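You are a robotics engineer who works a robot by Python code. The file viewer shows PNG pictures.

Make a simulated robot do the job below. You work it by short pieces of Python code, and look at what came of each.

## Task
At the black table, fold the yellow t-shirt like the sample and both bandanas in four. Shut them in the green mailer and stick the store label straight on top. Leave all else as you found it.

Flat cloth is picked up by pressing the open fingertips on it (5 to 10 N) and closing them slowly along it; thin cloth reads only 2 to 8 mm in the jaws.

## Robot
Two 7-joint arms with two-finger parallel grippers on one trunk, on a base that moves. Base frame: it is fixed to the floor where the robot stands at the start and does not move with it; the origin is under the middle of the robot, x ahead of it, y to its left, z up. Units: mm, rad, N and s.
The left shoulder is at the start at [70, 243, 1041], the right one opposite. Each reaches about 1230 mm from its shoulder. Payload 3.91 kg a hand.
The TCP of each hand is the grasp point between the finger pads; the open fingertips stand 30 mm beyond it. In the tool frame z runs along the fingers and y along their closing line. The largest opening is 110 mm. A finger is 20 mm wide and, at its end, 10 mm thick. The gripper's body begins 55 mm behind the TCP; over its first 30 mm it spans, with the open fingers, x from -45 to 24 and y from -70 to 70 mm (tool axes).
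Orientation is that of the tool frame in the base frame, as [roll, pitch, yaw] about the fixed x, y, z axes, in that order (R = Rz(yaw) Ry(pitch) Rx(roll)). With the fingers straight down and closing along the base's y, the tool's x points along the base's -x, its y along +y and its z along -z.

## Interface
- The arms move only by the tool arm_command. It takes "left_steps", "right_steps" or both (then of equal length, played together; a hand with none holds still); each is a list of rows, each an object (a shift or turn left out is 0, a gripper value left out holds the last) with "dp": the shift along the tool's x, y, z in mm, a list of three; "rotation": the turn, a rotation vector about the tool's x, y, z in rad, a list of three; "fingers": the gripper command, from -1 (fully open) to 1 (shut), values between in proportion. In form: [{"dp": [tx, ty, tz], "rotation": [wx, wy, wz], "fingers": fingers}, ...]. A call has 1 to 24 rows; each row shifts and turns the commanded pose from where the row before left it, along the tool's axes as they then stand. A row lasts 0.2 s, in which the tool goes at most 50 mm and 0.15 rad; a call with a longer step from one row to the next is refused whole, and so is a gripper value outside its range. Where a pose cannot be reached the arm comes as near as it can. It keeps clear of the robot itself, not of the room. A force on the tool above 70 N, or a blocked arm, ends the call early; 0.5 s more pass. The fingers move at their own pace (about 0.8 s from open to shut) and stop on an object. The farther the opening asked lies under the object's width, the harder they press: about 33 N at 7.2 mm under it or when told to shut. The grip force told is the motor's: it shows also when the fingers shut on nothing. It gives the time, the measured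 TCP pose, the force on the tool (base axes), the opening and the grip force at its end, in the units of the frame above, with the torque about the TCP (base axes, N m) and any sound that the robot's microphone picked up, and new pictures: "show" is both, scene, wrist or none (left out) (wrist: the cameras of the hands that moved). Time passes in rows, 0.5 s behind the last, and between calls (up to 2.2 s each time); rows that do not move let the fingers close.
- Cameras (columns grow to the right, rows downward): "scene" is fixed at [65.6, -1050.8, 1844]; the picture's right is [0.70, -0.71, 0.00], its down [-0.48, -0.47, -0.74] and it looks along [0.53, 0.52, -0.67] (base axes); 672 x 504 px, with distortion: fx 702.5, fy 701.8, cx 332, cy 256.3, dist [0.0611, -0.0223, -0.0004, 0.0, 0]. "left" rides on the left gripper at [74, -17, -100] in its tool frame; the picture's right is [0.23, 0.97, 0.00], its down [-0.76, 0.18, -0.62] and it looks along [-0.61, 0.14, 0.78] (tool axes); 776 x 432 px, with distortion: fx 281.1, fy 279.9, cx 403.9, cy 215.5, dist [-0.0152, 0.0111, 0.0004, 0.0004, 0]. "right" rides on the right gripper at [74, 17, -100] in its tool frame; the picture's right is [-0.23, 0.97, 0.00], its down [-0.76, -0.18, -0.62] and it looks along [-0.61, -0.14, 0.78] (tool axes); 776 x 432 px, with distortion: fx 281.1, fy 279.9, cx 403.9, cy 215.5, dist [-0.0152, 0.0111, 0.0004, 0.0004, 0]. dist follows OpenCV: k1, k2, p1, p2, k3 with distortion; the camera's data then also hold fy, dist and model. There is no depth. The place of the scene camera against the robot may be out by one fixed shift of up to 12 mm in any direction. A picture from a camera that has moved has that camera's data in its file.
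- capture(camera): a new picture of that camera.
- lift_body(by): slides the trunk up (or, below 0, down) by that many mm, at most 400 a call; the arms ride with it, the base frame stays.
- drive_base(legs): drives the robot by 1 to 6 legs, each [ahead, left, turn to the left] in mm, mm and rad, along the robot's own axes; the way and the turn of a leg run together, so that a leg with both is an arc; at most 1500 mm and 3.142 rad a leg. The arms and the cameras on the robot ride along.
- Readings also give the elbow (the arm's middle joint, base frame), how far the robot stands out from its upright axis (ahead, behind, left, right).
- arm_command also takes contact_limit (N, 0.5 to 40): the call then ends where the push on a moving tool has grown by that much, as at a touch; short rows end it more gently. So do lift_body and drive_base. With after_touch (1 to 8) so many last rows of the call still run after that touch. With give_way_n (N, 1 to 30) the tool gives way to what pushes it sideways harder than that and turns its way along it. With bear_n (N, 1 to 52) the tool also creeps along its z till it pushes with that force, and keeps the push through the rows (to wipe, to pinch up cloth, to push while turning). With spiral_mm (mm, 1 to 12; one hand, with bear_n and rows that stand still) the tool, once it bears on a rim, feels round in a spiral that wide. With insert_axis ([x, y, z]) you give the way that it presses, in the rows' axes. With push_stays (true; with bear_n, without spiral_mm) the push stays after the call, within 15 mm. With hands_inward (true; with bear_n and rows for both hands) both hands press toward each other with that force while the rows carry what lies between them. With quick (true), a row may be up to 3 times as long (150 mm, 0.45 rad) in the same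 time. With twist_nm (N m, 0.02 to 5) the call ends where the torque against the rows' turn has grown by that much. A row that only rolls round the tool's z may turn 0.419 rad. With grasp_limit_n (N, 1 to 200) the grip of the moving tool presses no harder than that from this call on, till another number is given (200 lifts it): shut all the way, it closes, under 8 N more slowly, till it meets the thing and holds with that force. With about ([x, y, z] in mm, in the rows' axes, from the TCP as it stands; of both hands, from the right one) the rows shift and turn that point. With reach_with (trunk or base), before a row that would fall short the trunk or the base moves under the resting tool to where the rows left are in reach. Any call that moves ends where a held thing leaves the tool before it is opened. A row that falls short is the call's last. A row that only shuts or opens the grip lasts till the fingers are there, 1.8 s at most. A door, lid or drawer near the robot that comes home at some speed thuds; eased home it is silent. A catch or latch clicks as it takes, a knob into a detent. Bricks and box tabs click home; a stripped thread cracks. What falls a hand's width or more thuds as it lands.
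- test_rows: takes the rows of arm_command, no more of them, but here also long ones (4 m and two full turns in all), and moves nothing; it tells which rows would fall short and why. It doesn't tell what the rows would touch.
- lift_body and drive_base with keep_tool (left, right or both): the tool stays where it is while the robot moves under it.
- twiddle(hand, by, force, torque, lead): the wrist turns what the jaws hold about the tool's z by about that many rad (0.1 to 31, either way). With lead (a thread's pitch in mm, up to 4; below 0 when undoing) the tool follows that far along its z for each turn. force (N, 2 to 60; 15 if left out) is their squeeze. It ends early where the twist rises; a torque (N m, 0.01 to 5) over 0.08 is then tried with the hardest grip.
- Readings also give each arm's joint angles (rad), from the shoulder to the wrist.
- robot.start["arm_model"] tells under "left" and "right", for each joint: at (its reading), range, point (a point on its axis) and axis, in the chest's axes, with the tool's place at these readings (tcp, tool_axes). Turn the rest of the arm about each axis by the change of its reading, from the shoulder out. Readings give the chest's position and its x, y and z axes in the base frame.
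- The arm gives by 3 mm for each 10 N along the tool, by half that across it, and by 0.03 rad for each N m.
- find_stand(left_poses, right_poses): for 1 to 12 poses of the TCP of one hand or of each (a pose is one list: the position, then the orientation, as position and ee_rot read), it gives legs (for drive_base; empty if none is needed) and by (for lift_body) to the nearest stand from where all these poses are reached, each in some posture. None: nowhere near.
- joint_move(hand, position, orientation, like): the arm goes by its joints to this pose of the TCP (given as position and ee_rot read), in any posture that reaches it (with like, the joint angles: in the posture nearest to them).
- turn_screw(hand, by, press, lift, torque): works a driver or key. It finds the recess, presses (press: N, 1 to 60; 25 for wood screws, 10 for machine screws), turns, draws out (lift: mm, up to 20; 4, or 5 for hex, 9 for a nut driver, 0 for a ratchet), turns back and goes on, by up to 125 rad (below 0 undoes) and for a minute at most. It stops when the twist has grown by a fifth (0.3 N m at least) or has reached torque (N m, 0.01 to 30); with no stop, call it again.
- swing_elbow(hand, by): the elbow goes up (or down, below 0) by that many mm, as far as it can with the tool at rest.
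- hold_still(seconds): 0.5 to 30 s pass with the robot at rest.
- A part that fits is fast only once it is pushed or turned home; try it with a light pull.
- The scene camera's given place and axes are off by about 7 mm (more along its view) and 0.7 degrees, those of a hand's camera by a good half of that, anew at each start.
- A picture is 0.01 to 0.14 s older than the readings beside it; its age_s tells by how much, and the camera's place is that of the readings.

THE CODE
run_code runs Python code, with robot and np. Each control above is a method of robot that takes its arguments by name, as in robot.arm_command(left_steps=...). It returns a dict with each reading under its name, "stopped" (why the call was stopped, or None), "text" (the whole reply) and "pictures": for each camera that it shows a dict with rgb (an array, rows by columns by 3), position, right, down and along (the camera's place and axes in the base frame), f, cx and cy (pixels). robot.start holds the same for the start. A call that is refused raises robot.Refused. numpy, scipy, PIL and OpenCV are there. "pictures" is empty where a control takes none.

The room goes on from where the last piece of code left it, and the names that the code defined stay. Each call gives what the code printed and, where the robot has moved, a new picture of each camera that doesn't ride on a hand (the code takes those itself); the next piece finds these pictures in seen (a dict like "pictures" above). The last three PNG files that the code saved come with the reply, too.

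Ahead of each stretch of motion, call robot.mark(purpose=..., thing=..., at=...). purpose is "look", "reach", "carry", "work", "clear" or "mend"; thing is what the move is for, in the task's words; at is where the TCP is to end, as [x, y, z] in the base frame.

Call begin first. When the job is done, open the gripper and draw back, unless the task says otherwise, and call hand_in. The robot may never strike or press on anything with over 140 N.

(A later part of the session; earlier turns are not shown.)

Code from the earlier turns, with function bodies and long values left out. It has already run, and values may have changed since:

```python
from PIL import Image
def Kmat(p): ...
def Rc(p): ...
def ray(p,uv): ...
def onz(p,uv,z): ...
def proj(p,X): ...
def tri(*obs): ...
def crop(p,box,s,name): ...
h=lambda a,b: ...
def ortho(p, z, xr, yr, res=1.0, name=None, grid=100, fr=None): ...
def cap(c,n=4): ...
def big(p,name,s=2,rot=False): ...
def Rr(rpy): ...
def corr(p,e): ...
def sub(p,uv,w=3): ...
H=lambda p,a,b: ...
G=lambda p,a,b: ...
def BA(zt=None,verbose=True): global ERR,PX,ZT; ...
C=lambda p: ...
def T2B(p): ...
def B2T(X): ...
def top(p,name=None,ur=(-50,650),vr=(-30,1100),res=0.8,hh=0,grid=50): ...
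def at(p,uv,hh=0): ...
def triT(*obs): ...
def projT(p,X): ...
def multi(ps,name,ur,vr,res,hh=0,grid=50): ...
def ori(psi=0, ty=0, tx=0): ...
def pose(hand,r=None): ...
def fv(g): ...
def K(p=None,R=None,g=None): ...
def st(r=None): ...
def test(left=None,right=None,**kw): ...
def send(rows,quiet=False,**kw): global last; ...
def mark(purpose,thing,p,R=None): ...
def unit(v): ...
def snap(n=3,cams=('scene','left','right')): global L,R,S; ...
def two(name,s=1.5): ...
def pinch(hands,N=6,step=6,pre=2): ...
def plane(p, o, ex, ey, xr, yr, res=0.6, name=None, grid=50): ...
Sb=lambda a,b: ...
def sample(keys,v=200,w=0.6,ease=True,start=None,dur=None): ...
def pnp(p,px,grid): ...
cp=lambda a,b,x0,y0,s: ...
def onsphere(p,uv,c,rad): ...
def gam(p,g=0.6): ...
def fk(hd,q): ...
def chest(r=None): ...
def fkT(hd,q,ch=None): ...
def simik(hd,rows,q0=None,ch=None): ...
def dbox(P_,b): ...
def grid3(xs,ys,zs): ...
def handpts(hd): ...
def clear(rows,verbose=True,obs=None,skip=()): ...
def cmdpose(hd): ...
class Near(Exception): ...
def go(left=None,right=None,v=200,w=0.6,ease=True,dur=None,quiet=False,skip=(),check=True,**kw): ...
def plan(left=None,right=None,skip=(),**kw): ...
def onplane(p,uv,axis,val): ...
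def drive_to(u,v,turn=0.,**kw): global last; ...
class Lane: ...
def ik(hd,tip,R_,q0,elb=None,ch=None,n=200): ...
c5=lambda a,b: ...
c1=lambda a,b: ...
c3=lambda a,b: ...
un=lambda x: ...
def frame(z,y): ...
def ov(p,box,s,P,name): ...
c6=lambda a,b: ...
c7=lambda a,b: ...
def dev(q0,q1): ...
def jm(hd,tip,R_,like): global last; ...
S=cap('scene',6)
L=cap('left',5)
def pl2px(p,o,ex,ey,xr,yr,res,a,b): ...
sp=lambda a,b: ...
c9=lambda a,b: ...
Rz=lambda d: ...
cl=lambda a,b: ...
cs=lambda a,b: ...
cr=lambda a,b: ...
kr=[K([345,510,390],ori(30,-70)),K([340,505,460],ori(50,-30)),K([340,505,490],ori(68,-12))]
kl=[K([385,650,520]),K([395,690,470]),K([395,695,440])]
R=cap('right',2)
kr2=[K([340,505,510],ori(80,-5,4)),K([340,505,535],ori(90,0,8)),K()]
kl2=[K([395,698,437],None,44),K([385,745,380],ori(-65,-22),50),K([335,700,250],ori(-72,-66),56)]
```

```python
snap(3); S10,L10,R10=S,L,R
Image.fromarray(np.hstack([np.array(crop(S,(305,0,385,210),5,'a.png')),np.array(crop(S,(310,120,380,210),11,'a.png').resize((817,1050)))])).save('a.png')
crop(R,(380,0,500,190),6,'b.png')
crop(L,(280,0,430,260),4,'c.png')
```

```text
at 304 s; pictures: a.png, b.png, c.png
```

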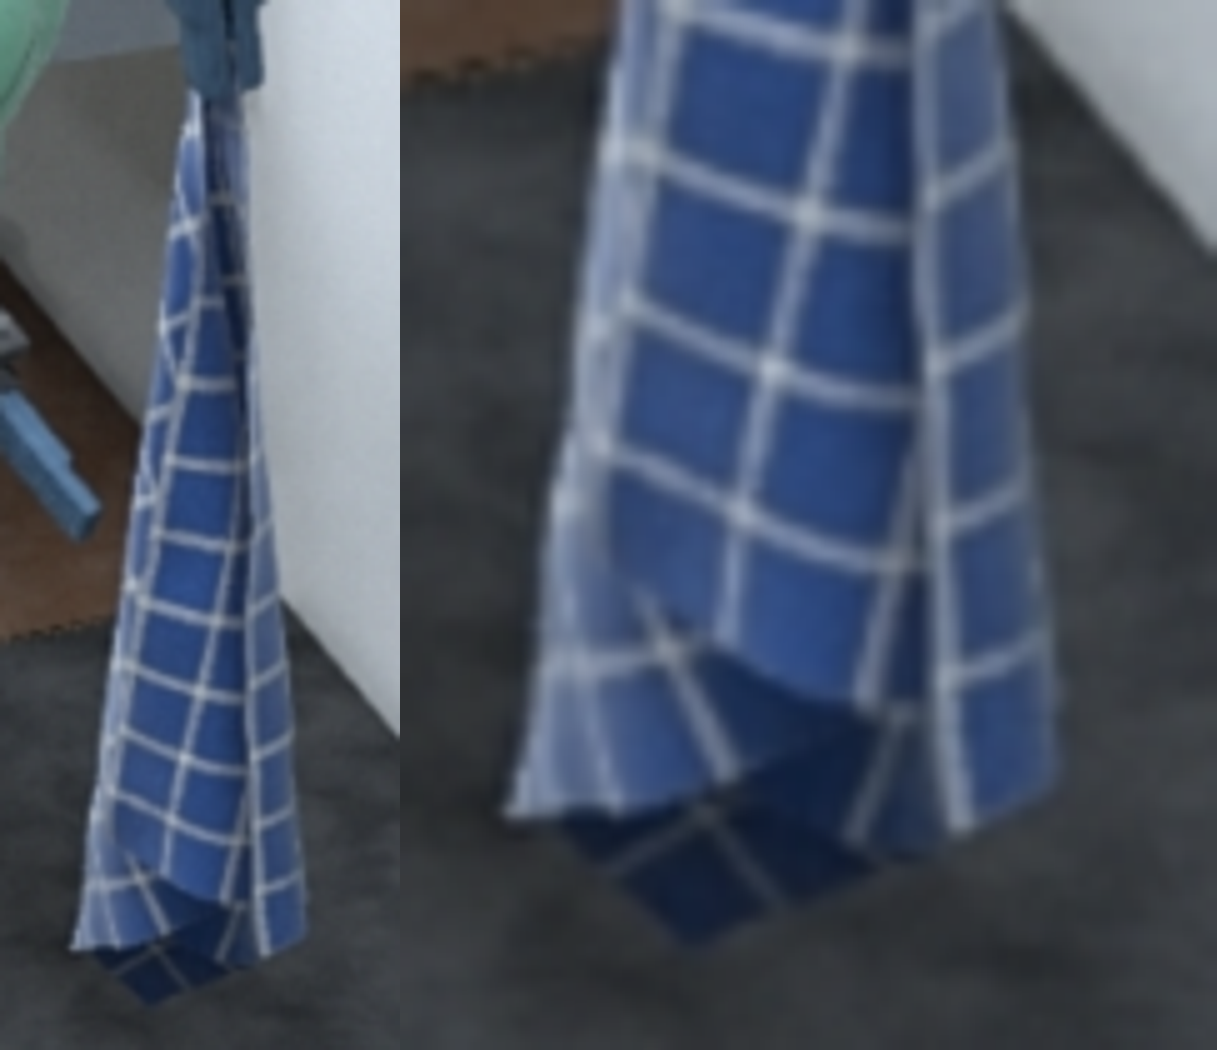

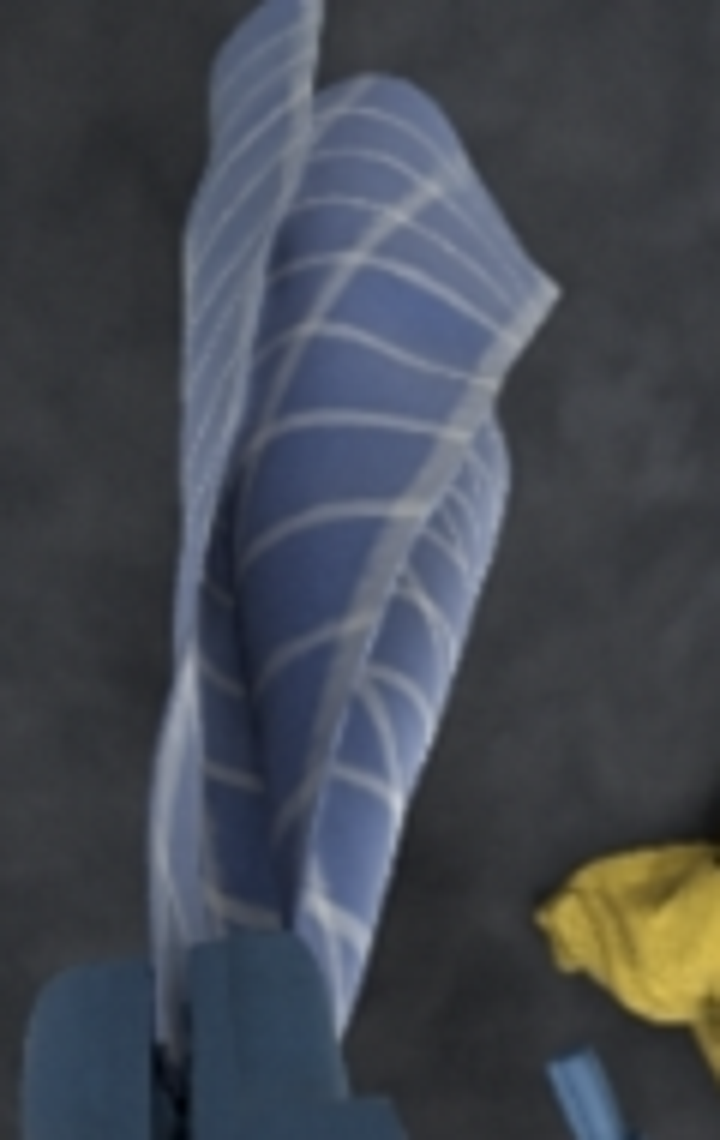

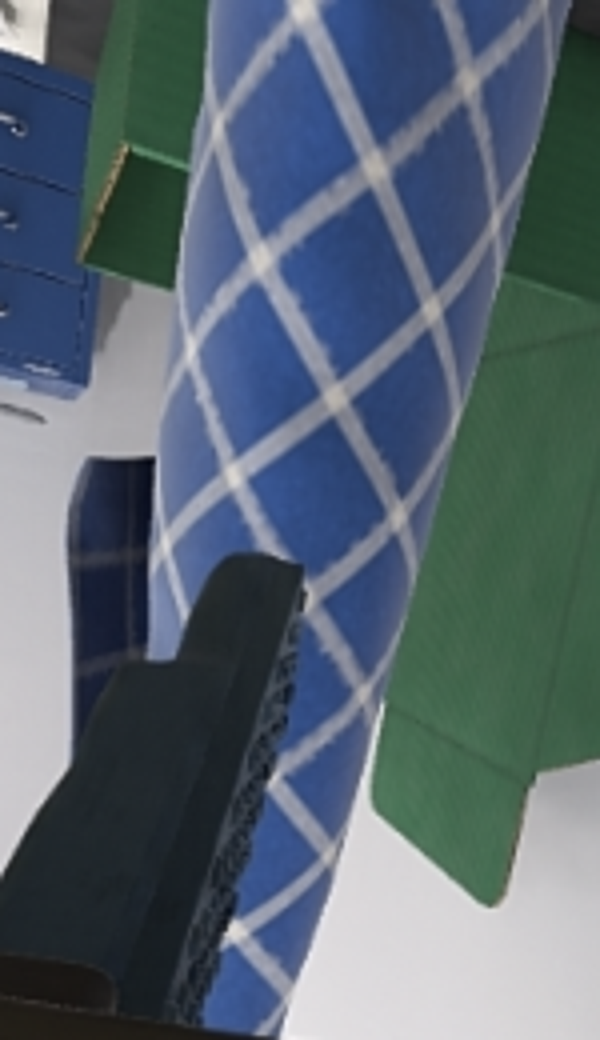

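```python
cl=lambda a,b:cp(a,b,280,0,4); cr=lambda a,b:cp(a,b,380,0,6); cs=lambda a,b:cp((a-400)*770/817,b*990/1050,310,120,11)
C1,e=triT((L,cl(88,458)),(R,cr(558,290))); print(C1,e,projT(S,C1),cs(612,560))
pR,RR_=pose('right'); print(np.linalg.norm(C1-pR))
for nm,s_,r_ in [('b1',(722,640),(460,160)),('b2',(862,705),(370,76)),('x11',(738,513),(445,180)),('x12',(770,368),(432,190)),('up1',(600,447),(550,300))]:
    print(nm,*triT((S,cs(*s_)),(R,cr(*r_))))
for nm,s_,l_ in [('b1',(722,640),(130,458)),('x11',(738,513),(130,553)),('up1',(600,447),(72,560)),('up2',(622,300),(78,672)),('C1',(612,560),(88,458))]:
    print(nm,*triT((S,cs(*s_)),(L,cl(*l_))))
```

```text
[291.7 505.6 228.1] [0.2, 0.2] [324.80231425 168.75781452] (327.709469233337, 167.54545454545456)
310.5619496117995
b1 [308.9 477.5 227.9] [1.3, 1.3]
b2 [326.5 458.8 222. ] [0.4, 0.4]
x11 [312.  477.6 253.4] [1.5, 1.5]
x12 [315.2 474.9 283.6] [0.4, 0.4]
up1 [294.6 502.4 255.9] [0.0, 0.0]
b1 [306.2 478.9 226. ] [2.2, 2.2]
x11 [309.  478.1 252.2] [1.9, 1.9]
up1 [292.3 500.4 256. ] [2.0, 2.0]
up2 [296.5 498.9 286. ] [1.3, 1.3]
C1 [294.4 503.1 229.6] [3.2, 3.2]
at 304 s; pictures: none, as the robot has not moved
```

```python
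C1=np.array([292.3,504.5,228.3]); RG=ori(-50,-82); tipG=C1+23*un([0.52,-0.85,0])+np.array([0,0,9]); print((RG.T@(C1-tipG)).round(1))
kl=[K([275,610,247],ori(-58,-76),44),K(tipG-52*RG[:,2],RG,36)]
if plan(left=kl+[K(tipG,RG,30)],v=110,w=0.5):
    mark('reach','blue bandana, neighbouring corner',tipG,RG)
    go(left=kl,v=110,w=0.5); snap(2); two('a.png',1.4)
    ov(L,(320,20,500,260),4,{'C1':C1},'b.png')
```

```text
[ 12.1   3.4 -21.3]
near: {} end q/elbow/min elbow h: {'left': ([2.29, 0.21, -2.49, 1.99, 2.61, 0.73, -0.31], [-8.0, 970.0, 625.0], 329)}
13 rows: every row is in reach
l tip [270.6 524.7 245. ] z [ 0.63 -0.76 -0.14] x [-0.09  0.11 -0.99] gap 35.2 gf 0.0 F [0.4 0.2 0. ] elb [ -25. 1037.  616.] j [2.29, 0.35, -2.46, 2.1, 2.63, 0.71, -0.44]
r tip [340.6 503.2 535. ] z [ 0.13  0.   -0.99] x [ 0. -1.  0.] gap 1.8 gf 24.6 F [-0.1 -0.1 -0.4] elb [-19. 172. 560.] j [2.12, 0.48, -1.55, 1.29, 1.87, -1.87, -0.72]
clock: 308.2 | left joints allow a turn about the tool's z of: [2.618, -3.84] | stops so far: 1 | stopped: None | chest z 1101.8
at 308 s; pictures: scene, a.png, b.png
```

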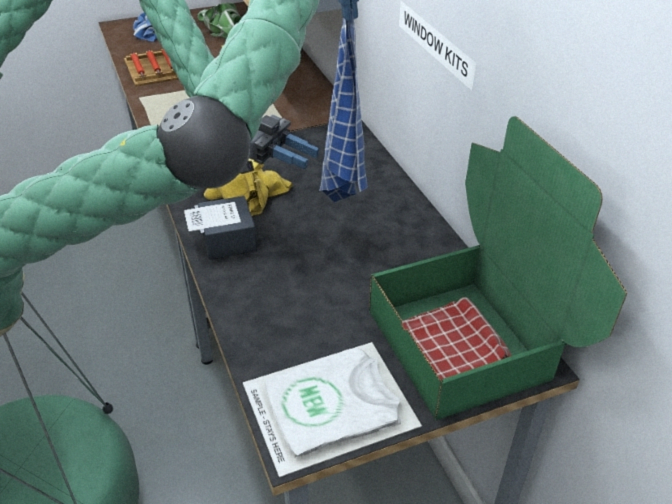

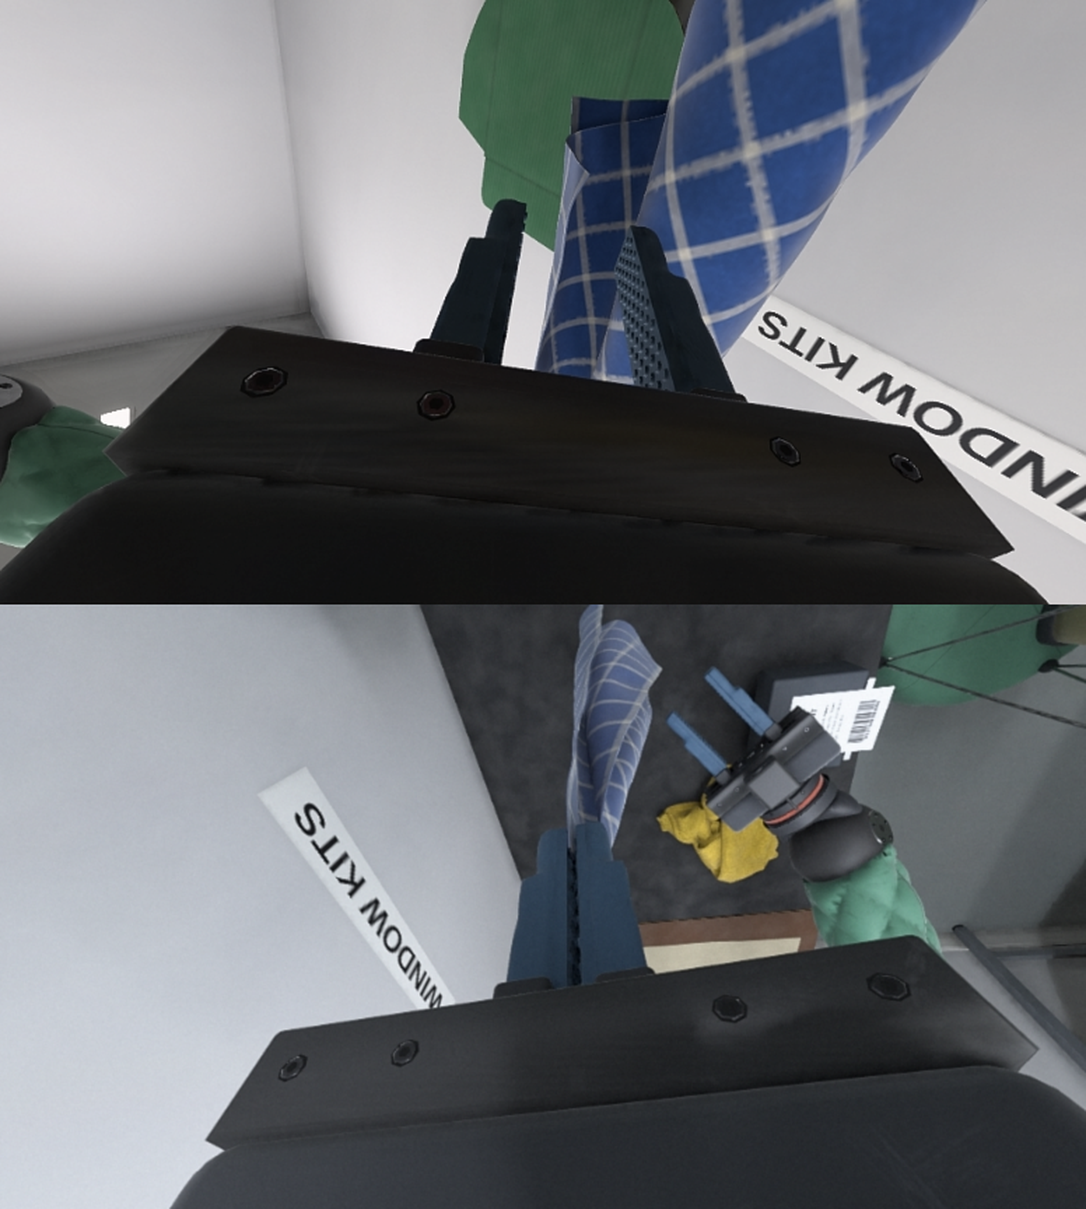

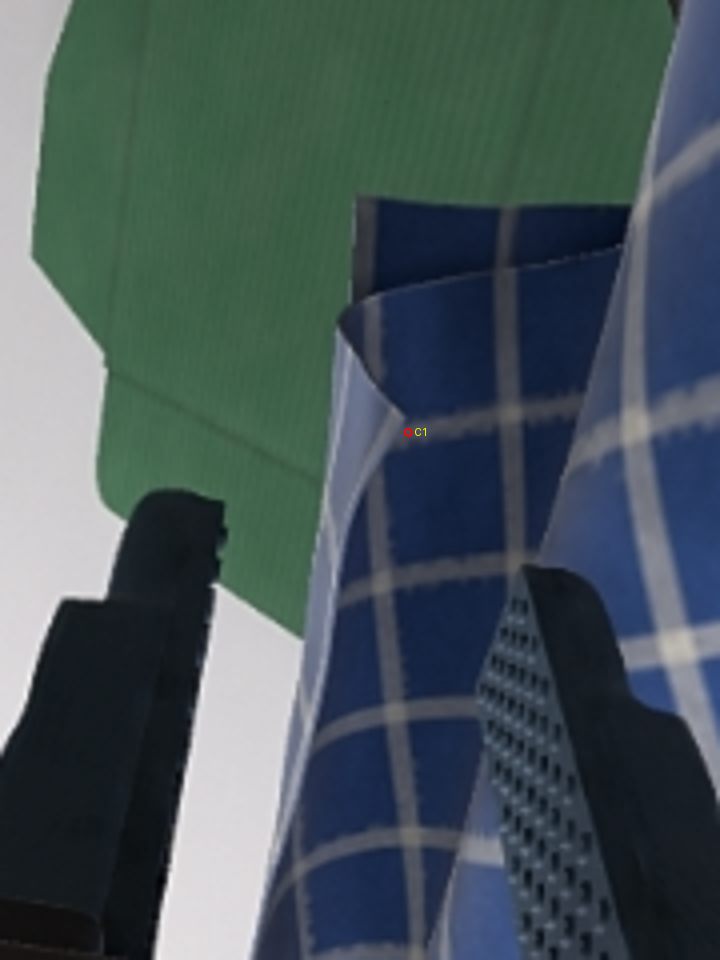

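```python
C1b,e=triT((L,cp(403,418,320,20,4)),(R,cp(661/1.4*1,(669-604.8)/1.4,0,0,1))); print(C1b,e)
tipG=tipG+np.array([0,-1.5,0])
go(left=[K(tipG,RG,30)],v=70,quiet=True)
go(left=[K(None,None,14),K(None,None,0)],dur=[0.3,0.7],ease=False)
snap(1); two('a.png',1.2)
vR_,vL_=455,760
kl=[K([320,600,290],ori(-65,-55)),K([325,715,360],ori(-85,-18)),K([325,vL_,385],ori(-90,-5,-5))]
kr=[K([335,485,500]),K([328,462,420]),K([325,vR_,385],ori(90,-8,5))]
plan(left=kl,right=kr,v=130,w=0.55)
```

```text
[292.5 502.1 226.9] [0.4, 0.4]
l tip [304.7 482.5 237.7] z [ 0.64 -0.76 -0.14] x [-0.09  0.1  -0.99] gap 1.6 gf 33.1 F [0.6 0.6 0.4] elb [ -1. 998. 601.] j [2.23, 0.28, -2.42, 1.99, 2.65, 0.69, -0.43]
r tip [340.6 502.7 535. ] z [ 0.13  0.   -0.99] x [ 0. -1.  0.] gap 1.8 gf 25.0 F [ 0.2 -0.2 -0.3] elb [-19. 172. 560.] j [2.12, 0.48, -1.55, 1.29, 1.87, -1.87, -0.72]
clock: 312.5 | left joints allow a turn about the tool's z of: [2.793, -3.84] | stops so far: 1 | stopped: None | chest z 1101.8
near: {} end q/elbow/min elbow h: {'left': ([2.41, 0.48, -2.24, 1.53, 2.3, -1.33, -0.81], [-81.0, 1101.0, 647.0], 565), 'right': ([1.96, 0.69, -1.55, 1.55, 1.88, -1.67, -0.66], [-30.0, 76.0, 467.0], 467)}
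16 rows: every row is in reach
at 313 s; pictures: scene, a.png
```

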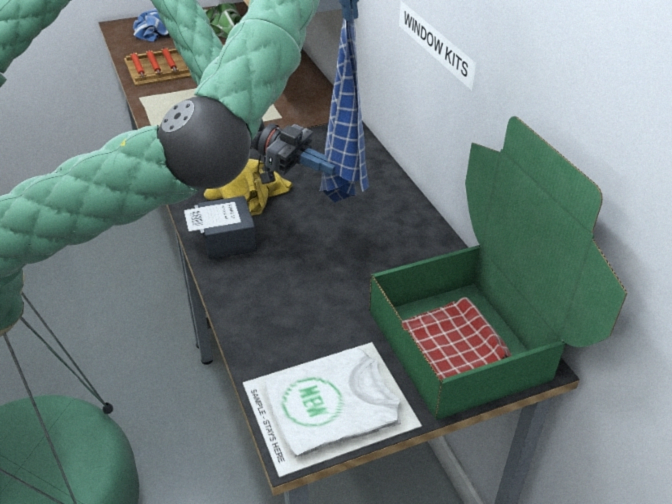

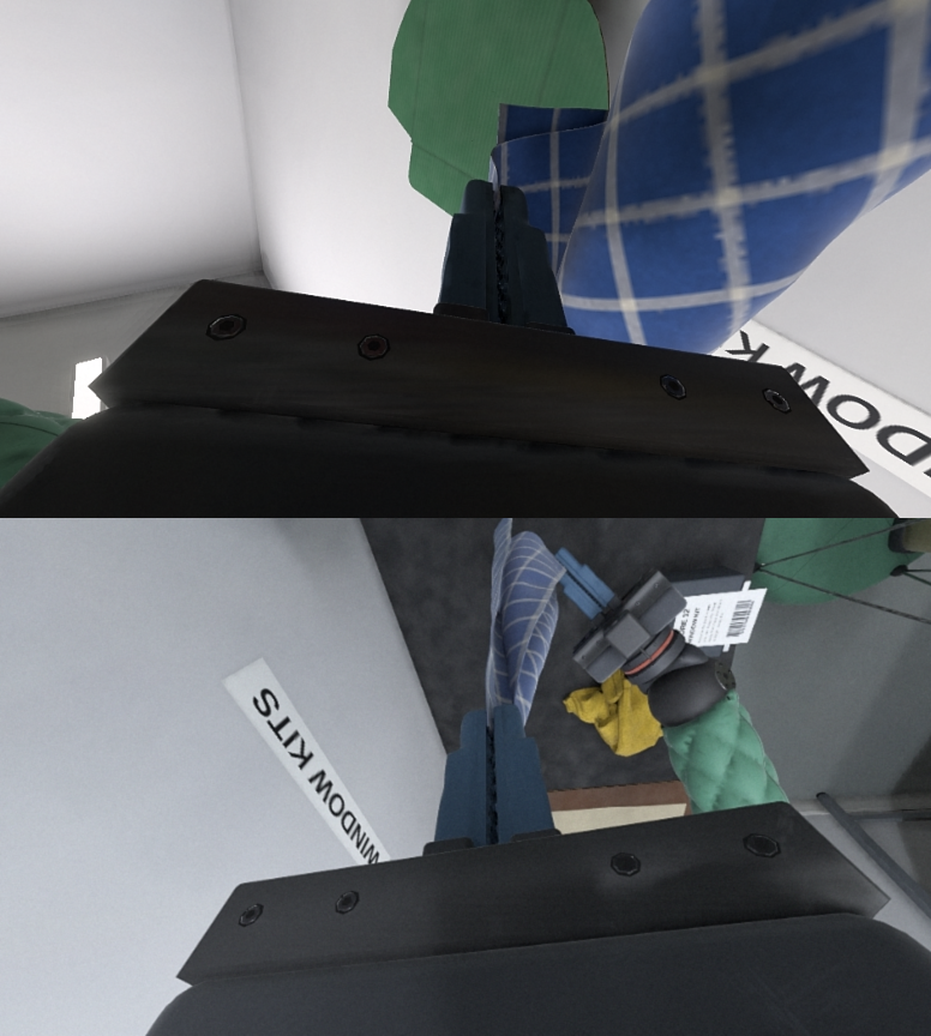

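```python
vR_,vL_=478,800; RLf=ori(-90,-6,-8); RRf=ori(90,-6,8)
kl=[K([318,610,290],ori(-65,-55)),K([315,745,365],ori(-85,-18,-4)),K([312,vL_,392],RLf)]
kr=[K([335,495,505]),K([320,483,425]),K([312,vR_,392],RRf)]
u0=325; pl=[(17,338),(186,165),(170,138),(85,57)]
fl=[K([u0+s,vL_,hh]) for s,hh in pl]; fr=[K([u0+s,vR_,hh]) for s,hh in pl]
if plan(left=kl+fl,right=kr+fr,v=130,w=0.55):
    mark('work','blue bandana, spread',[312,vL_,392],RLf)
    go(left=kl,right=kr,v=130,w=0.55); robot.hold_still(seconds=1)
    snap(1); two('a.png',1.2); _=plane(S,[312,0,0],[0,-1,0],[0,0,1],(-860,-420),(-10,450),0.6,'b.png')
```

```text
near: {} end q/elbow/min elbow h: {'left': ([2.07, 0.47, -2.39, 1.51, 2.08, -0.9, -0.82], [20.0, 1095.0, 506.0], 499), 'right': ([1.65, 0.62, -1.71, 1.5, 1.59, -1.3, -0.69], [22.0, 103.0, 327.0], 327)}
33 rows: every row is in reach
l tip [310.5 801.4 392. ] z [ 0.14 -0.1  -0.99] x [-0.    0.99 -0.1 ] gap 1.6 gf 32.8 F [ 0.3  0.2 -0.1] elb [-102. 1165.  615.] j [2.38, 0.62, -2.13, 1.62, 2.16, -1.35, -0.75]
r tip [312.7 480.4 392.5] z [ 0.15  0.1  -0.98] x [-0.   -0.99 -0.11] gap 1.8 gf 25.0 F [ 0.  -0.3  0.1] elb [-42.  82. 496.] j [2.03, 0.67, -1.62, 1.6, 1.88, -1.61, -0.61]
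clock: 316.7 | left joints allow a turn about the tool's z of: [2.269, -4.014] | right joints allow a turn about the tool's z of: [4.014, -2.269] | stops so far: 1 | stopped: None | chest z 1101.6
at 318 s; pictures: scene, a.png, b.png
```

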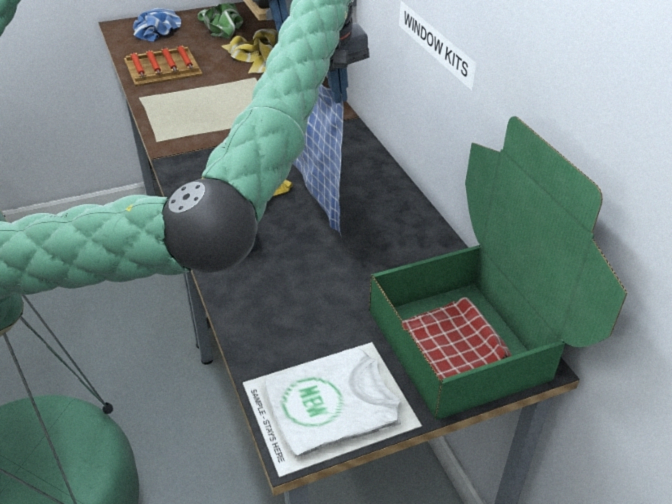

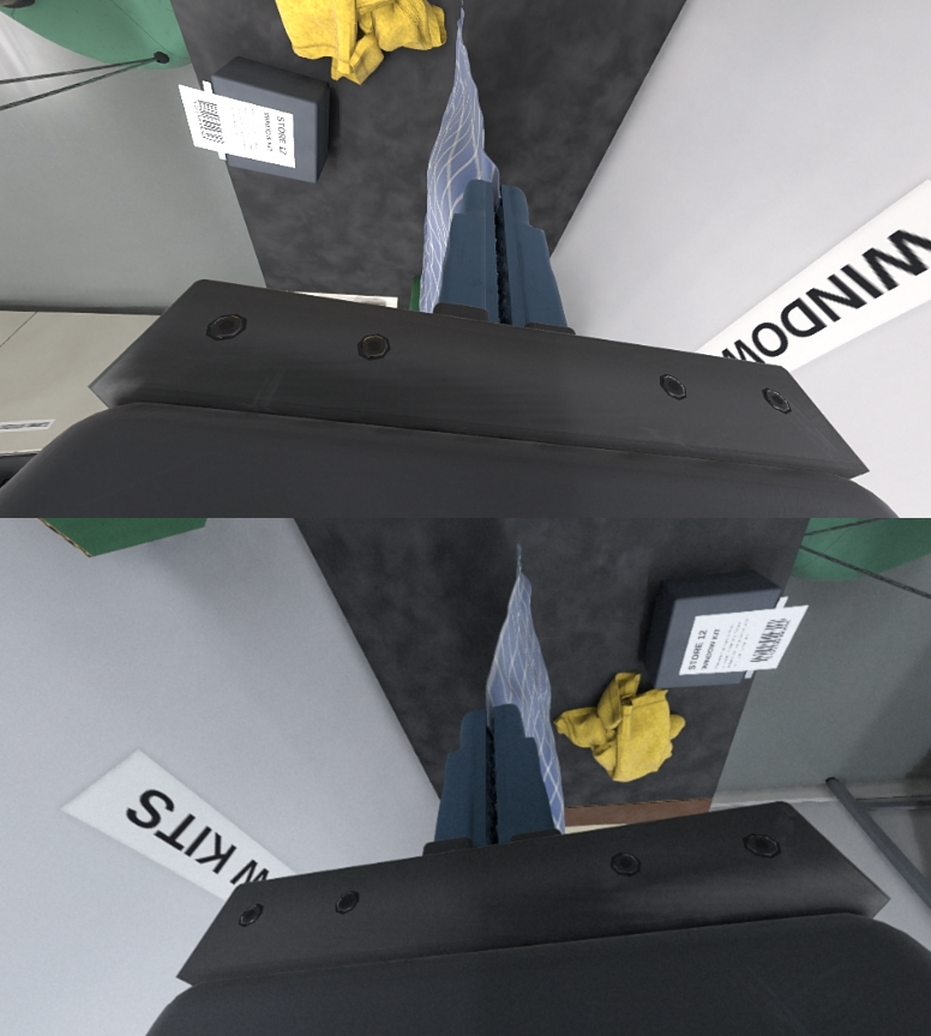

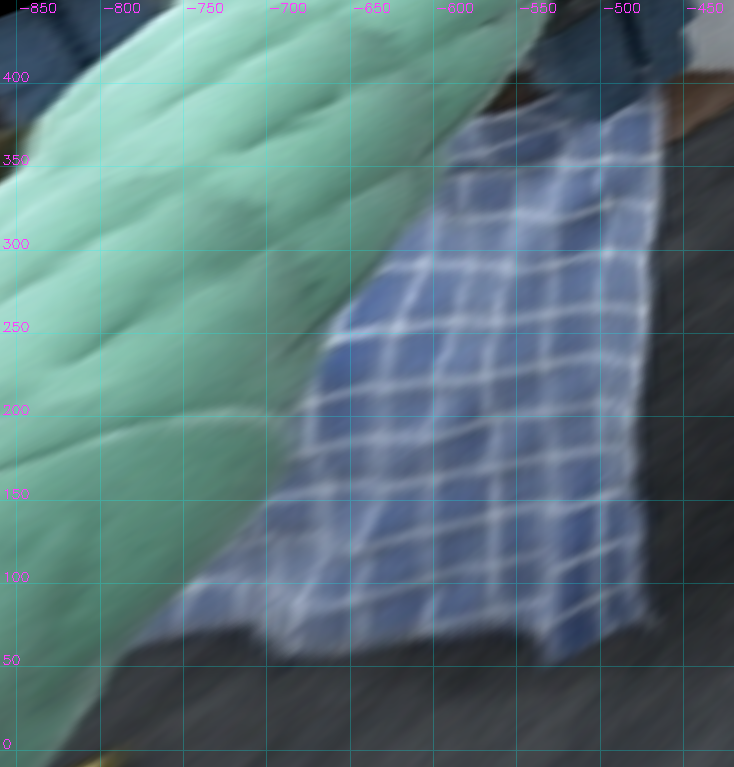

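```python
pl=[(314,347),(355,320),(510,165),(494,138),(410,57)]
fl=[K([u_,vL_+1,hh]) for u_,hh in pl]; fr=[K([u_,vR_,hh]) for u_,hh in pl]
if plan(left=fl,right=fr,v=[90,80,130,80,120]):
    mark('work','blue bandana, first fold',[410,vL_,57],RLf)
    go(left=fl,right=fr,v=[90,80,130,80,120])
    snap(2); two('a.png',1.3); multi([L,R,S],'b.png',(290,570),(440,840),0.7,hh=1)
```

```text
near: {} end q/elbow/min elbow h: {'left': ([1.99, 0.53, -2.27, 1.52, 1.96, -0.97, -0.77], [19.0, 1126.0, 471.0], 470), 'right': ([1.69, 0.62, -1.78, 1.51, 1.62, -1.26, -0.69], [20.0, 105.0, 345.0], 345)}
22 rows: every row is in reach
l tip [411.7 801.4  57.1] z [ 0.14 -0.11 -0.98] x [-0.    0.99 -0.11] gap 1.6 gf 33.3 F [0.2 0.5 0.3] elb [  15. 1140.  448.] j [1.94, 0.57, -2.17, 1.52, 1.88, -1.03, -0.74]
r tip [409.2 478.   56.5] z [ 0.15  0.1  -0.98] x [-0.   -0.99 -0.1 ] gap 1.8 gf 25.1 F [ 0.2 -0.5 -0.2] elb [ 15. 102. 349.] j [1.7, 0.62, -1.79, 1.52, 1.63, -1.25, -0.68]
clock: 323.1 | left joints allow a turn about the tool's z of: [2.269, -3.84] | right joints allow a turn about the tool's z of: [3.665, -2.269] | stops so far: 1 | stopped: None | chest z 1101.0
at 323 s; pictures: scene, a.png, b.png
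```

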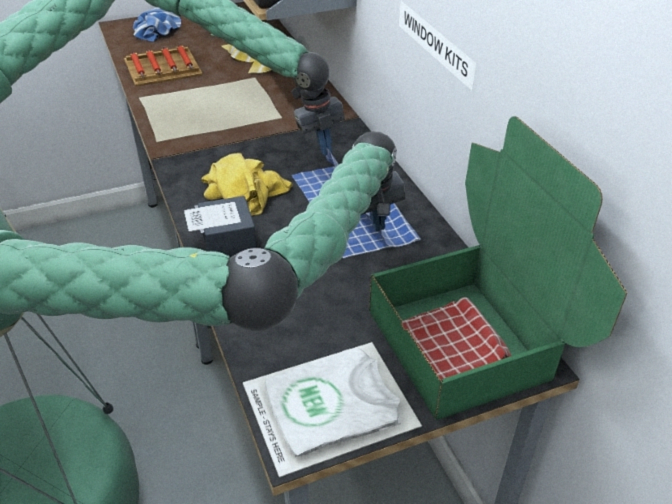

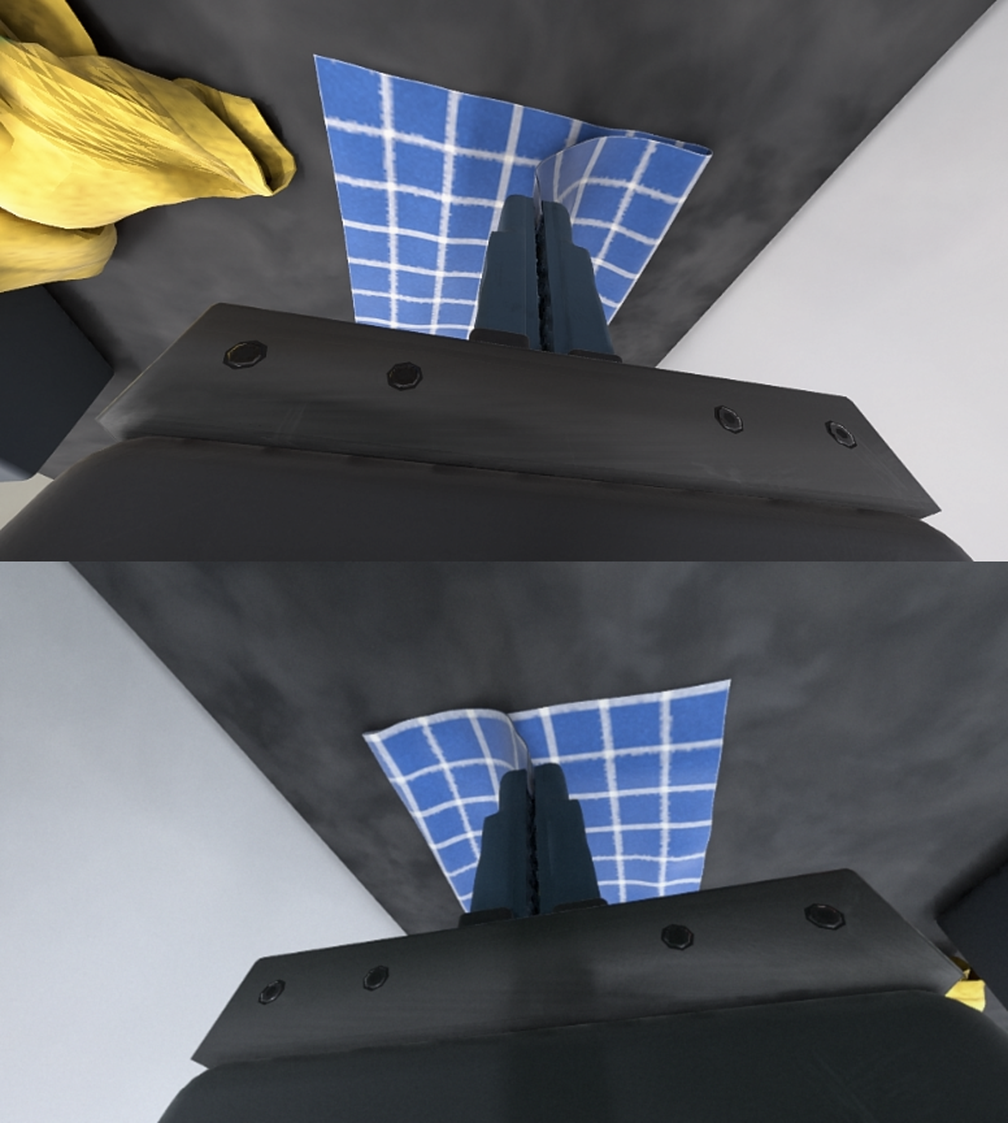

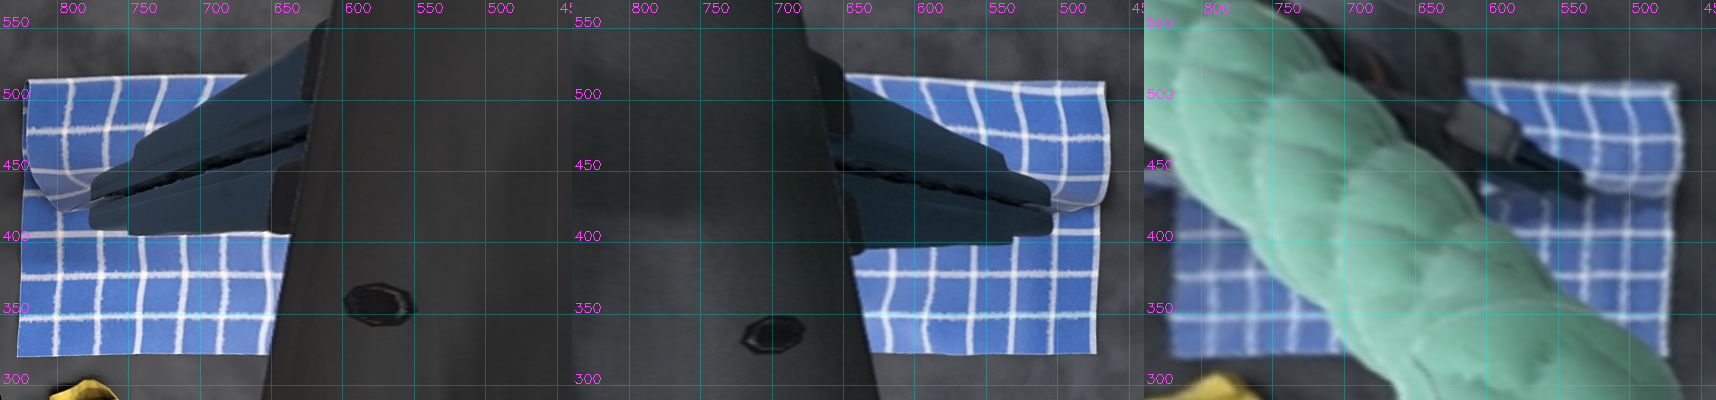

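```python
fl=[K([378,808,32],ori(-90,-6,-14)),K([349,813,16],ori(-90,-6,-19))]; fr=[K([379,481,32],ori(90,-6,14)),K([351,483,16],ori(90,-6,19))]
if plan(left=fl,right=fr,v=60,w=0.4):
    go(left=fl,right=fr,v=60,w=0.4)
    snap(2); two('a.png',1.3); multi([L,R,S],'b.png',(290,570),(440,840),0.7,hh=3)
```

```text
near: {} end q/elbow/min elbow h: {'left': ([2.0, 0.66, -2.29, 1.8, 1.52, -0.82, -0.4], [-10.0, 1183.0, 457.0], 445), 'right': ([1.69, 0.71, -1.85, 1.78, 1.35, -1.1, -0.43], [-7.0, 63.0, 336.0], 336)}
8 rows: every row is in reach
l tip [349.2 812.7  16.2] z [ 0.32 -0.1  -0.94] x [-0.    0.99 -0.1 ] gap 1.6 gf 32.9 F [0.1 0.2 0.2] elb [ -17. 1201.  419.] j [1.9, 0.71, -2.15, 1.8, 1.46, -0.92, -0.42]
r tip [351.3 483.1  16.3] z [ 0.32  0.1  -0.94] x [ 0.   -0.99 -0.1 ] gap 1.8 gf 24.6 F [ 0.2 -0.5 -0.5] elb [-12.  61. 336.] j [1.68, 0.71, -1.84, 1.77, 1.35, -1.11, -0.44]
clock: 325.4 | left joints allow a turn about the tool's z of: [2.443, -3.491] | right joints allow a turn about the tool's z of: [3.491, -2.443] | stops so far: 1 | stopped: None | chest z 1101.9
at 325 s; pictures: scene, a.png, b.png
```

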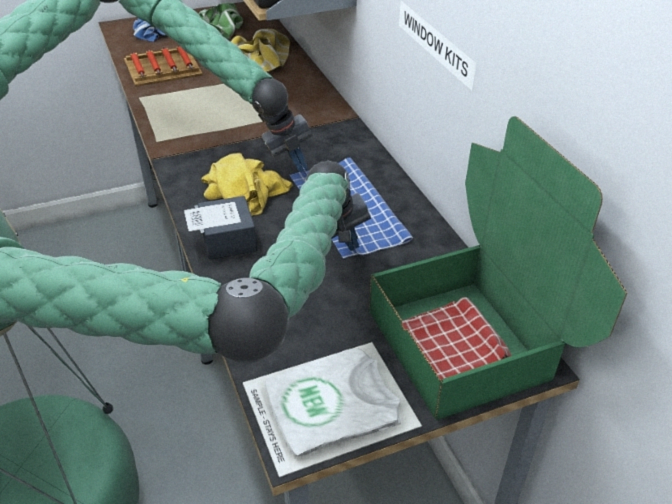

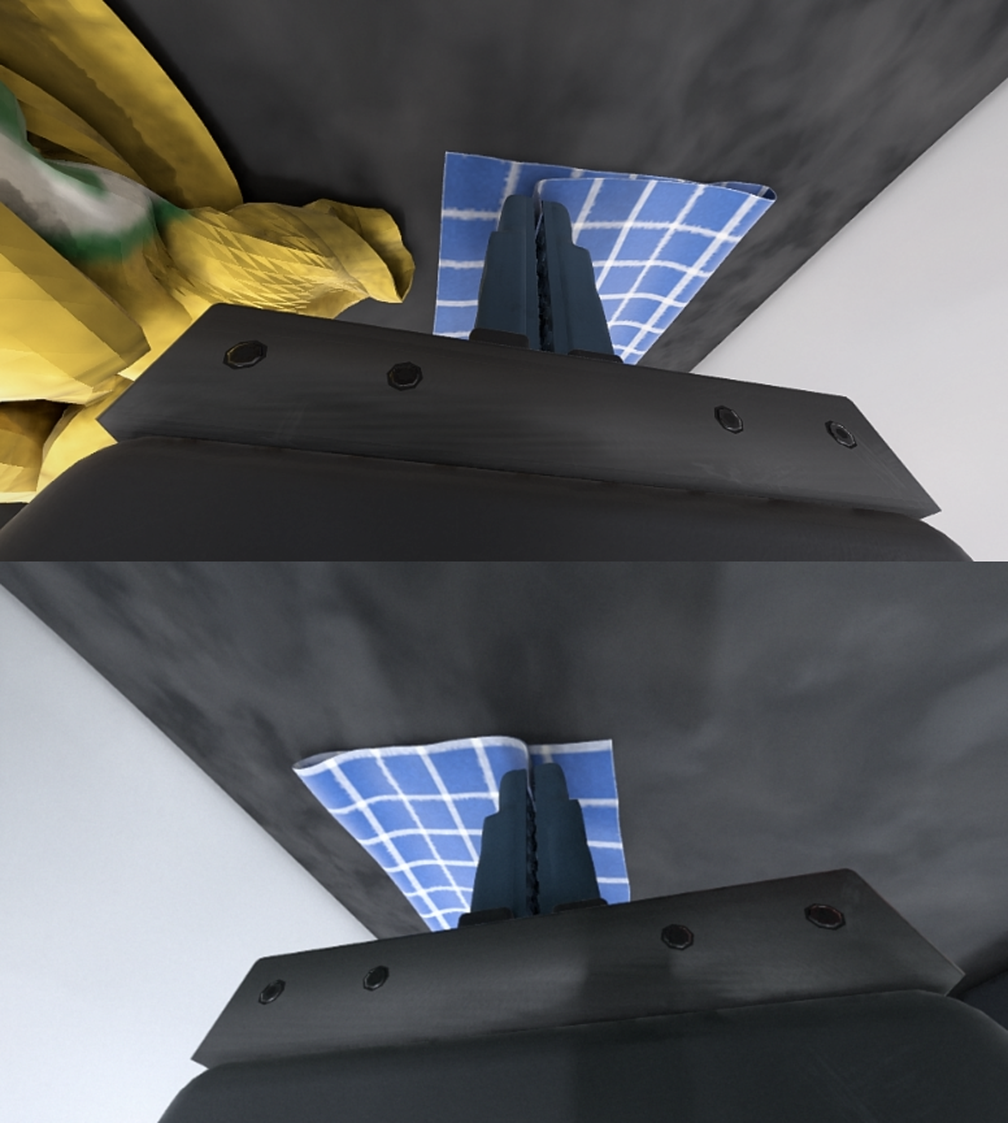

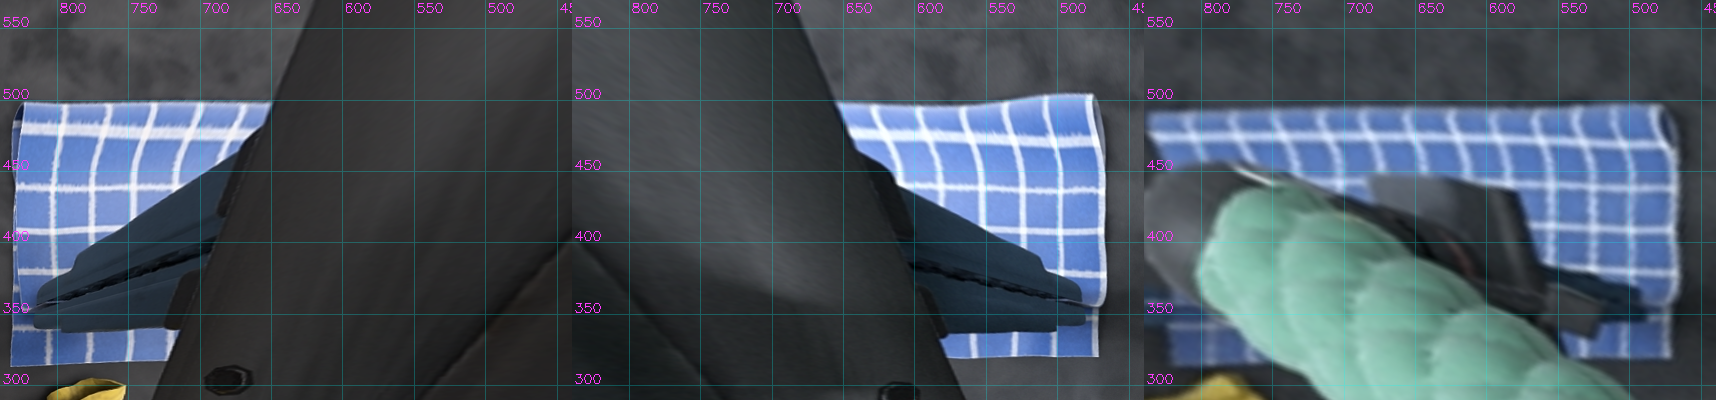

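```python
mark('clear','blue bandana',[335,813,60],ori(-90,-6,-15))
go(left=[K([345,813,17],None,34),K([333,810,62],ori(-95,-6,-14),50)],right=[K([347,483,17],None,34),K([335,486,62],ori(85,-6,14),50)],v=100,dur=[0.6,0],quiet=True)
snap(2); two('a.png',1.3); multi([L,R,S],'b.png',(290,570),(440,840),0.7,hh=3)
```

```text
at 328 s; pictures: scene, a.png, b.png
```

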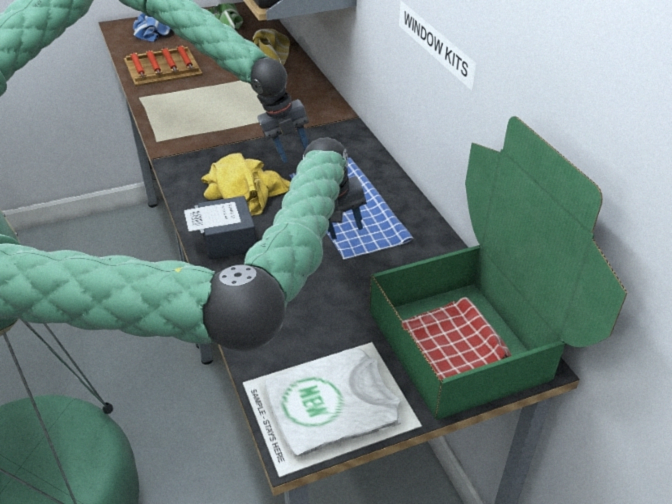

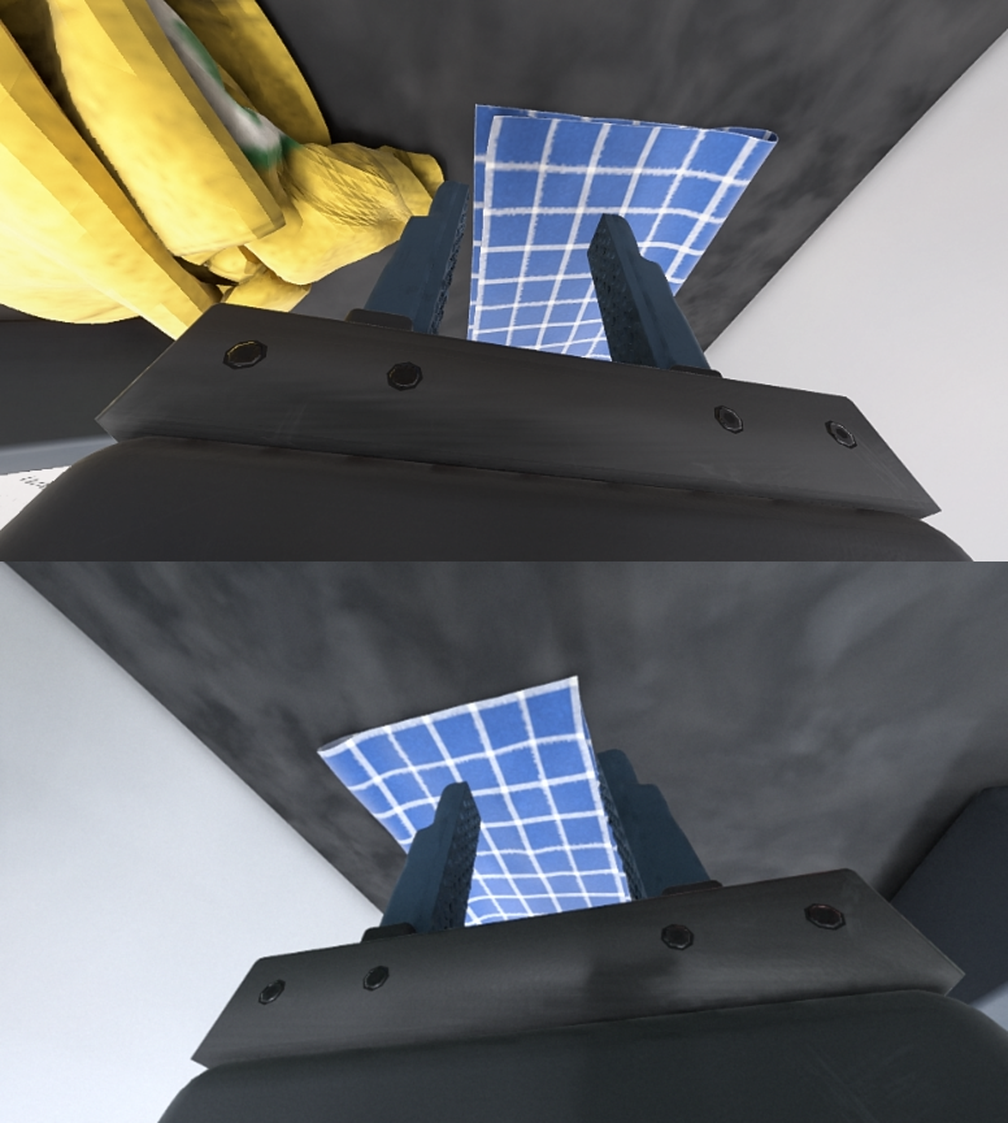

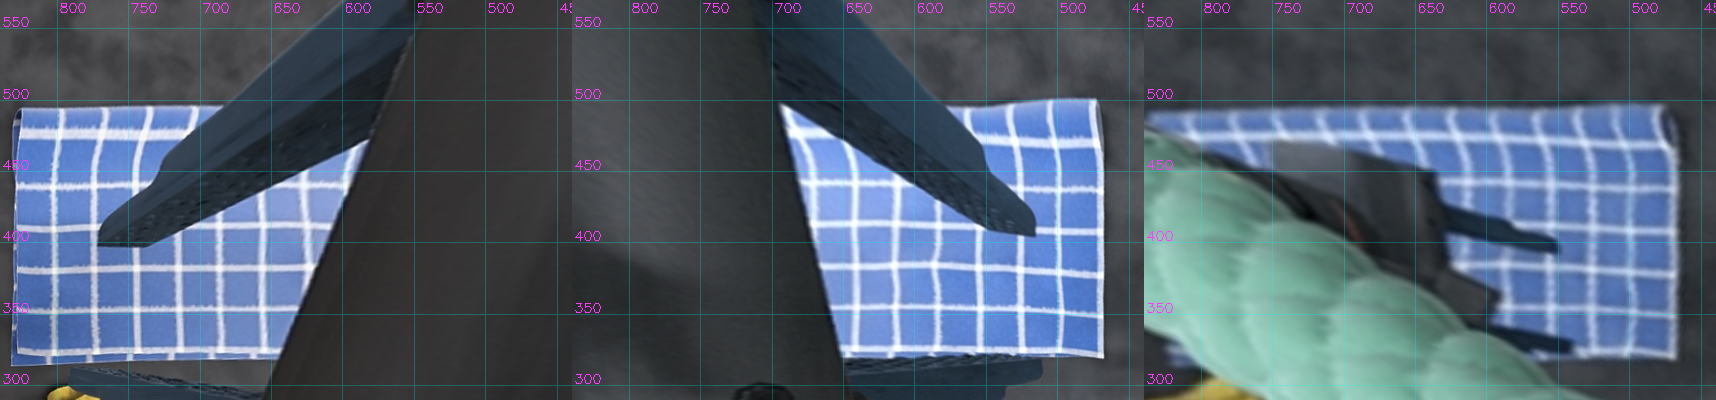

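```python
vm=652; RLp=ori(-180,-5); RRp=ori(0,-5)
kl=[K([420,745,85],ori(-135,-3,-4),80),K([471,vm+4,30],RLp,90),K([471,vm,4])]
kr=[K([325,570,85],ori(42,-6,4),80),K([346,vm-4,30],RRp,90),K([346,vm,4])]
if plan(left=kl,right=kr,v=[170,170,80],w=0.72):
    mark('reach','blue bandana, second fold',[346,vm,0])
    go(left=kl,right=kr,v=[170,170,80],w=0.72,quiet=True)
    pinch(['left','right'],N=8,pre=1,step=7)
    snap(2); two('a.png',1.5)
```

```text
near: {} end q/elbow/min elbow h: {'left': ([1.67, 0.23, -1.92, 1.04, 1.88, -1.39, -2.38], [103.0, 964.0, 336.0], 336), 'right': ([1.66, 0.36, -1.82, 1.52, 1.58, -1.31, 1.14], [80.0, 230.0, 335.0], 335)}
14 rows: every row is in reach
l tip [471.2 651.8  -1.8] z [-0.09 -0.   -1.  ] x [ 1.    0.01 -0.09] gap 4.3 gf 9.5 F [-1.8  0.1  8.8] elb [ 99. 963. 331.] j [1.66, 0.23, -1.91, 1.02, 1.86, -1.4, -2.39]
r tip [347.1 651.9  -1.9] z [ 0.08 -0.   -1.  ] x [-1.   -0.   -0.08] gap 3.6 gf 33.1 F [-0.4 -1.3  7.4] elb [ 76. 227. 329.] j [1.65, 0.37, -1.82, 1.52, 1.56, -1.32, 1.15]
clock: 342.1 | left joints allow a turn about the tool's z of: [0.524, -5.585] | right joints allow a turn about the tool's z of: [1.745, -4.014] | stops so far: 1 | stopped: None | chest z 1101.7
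at 342 s; pictures: scene, a.png
```

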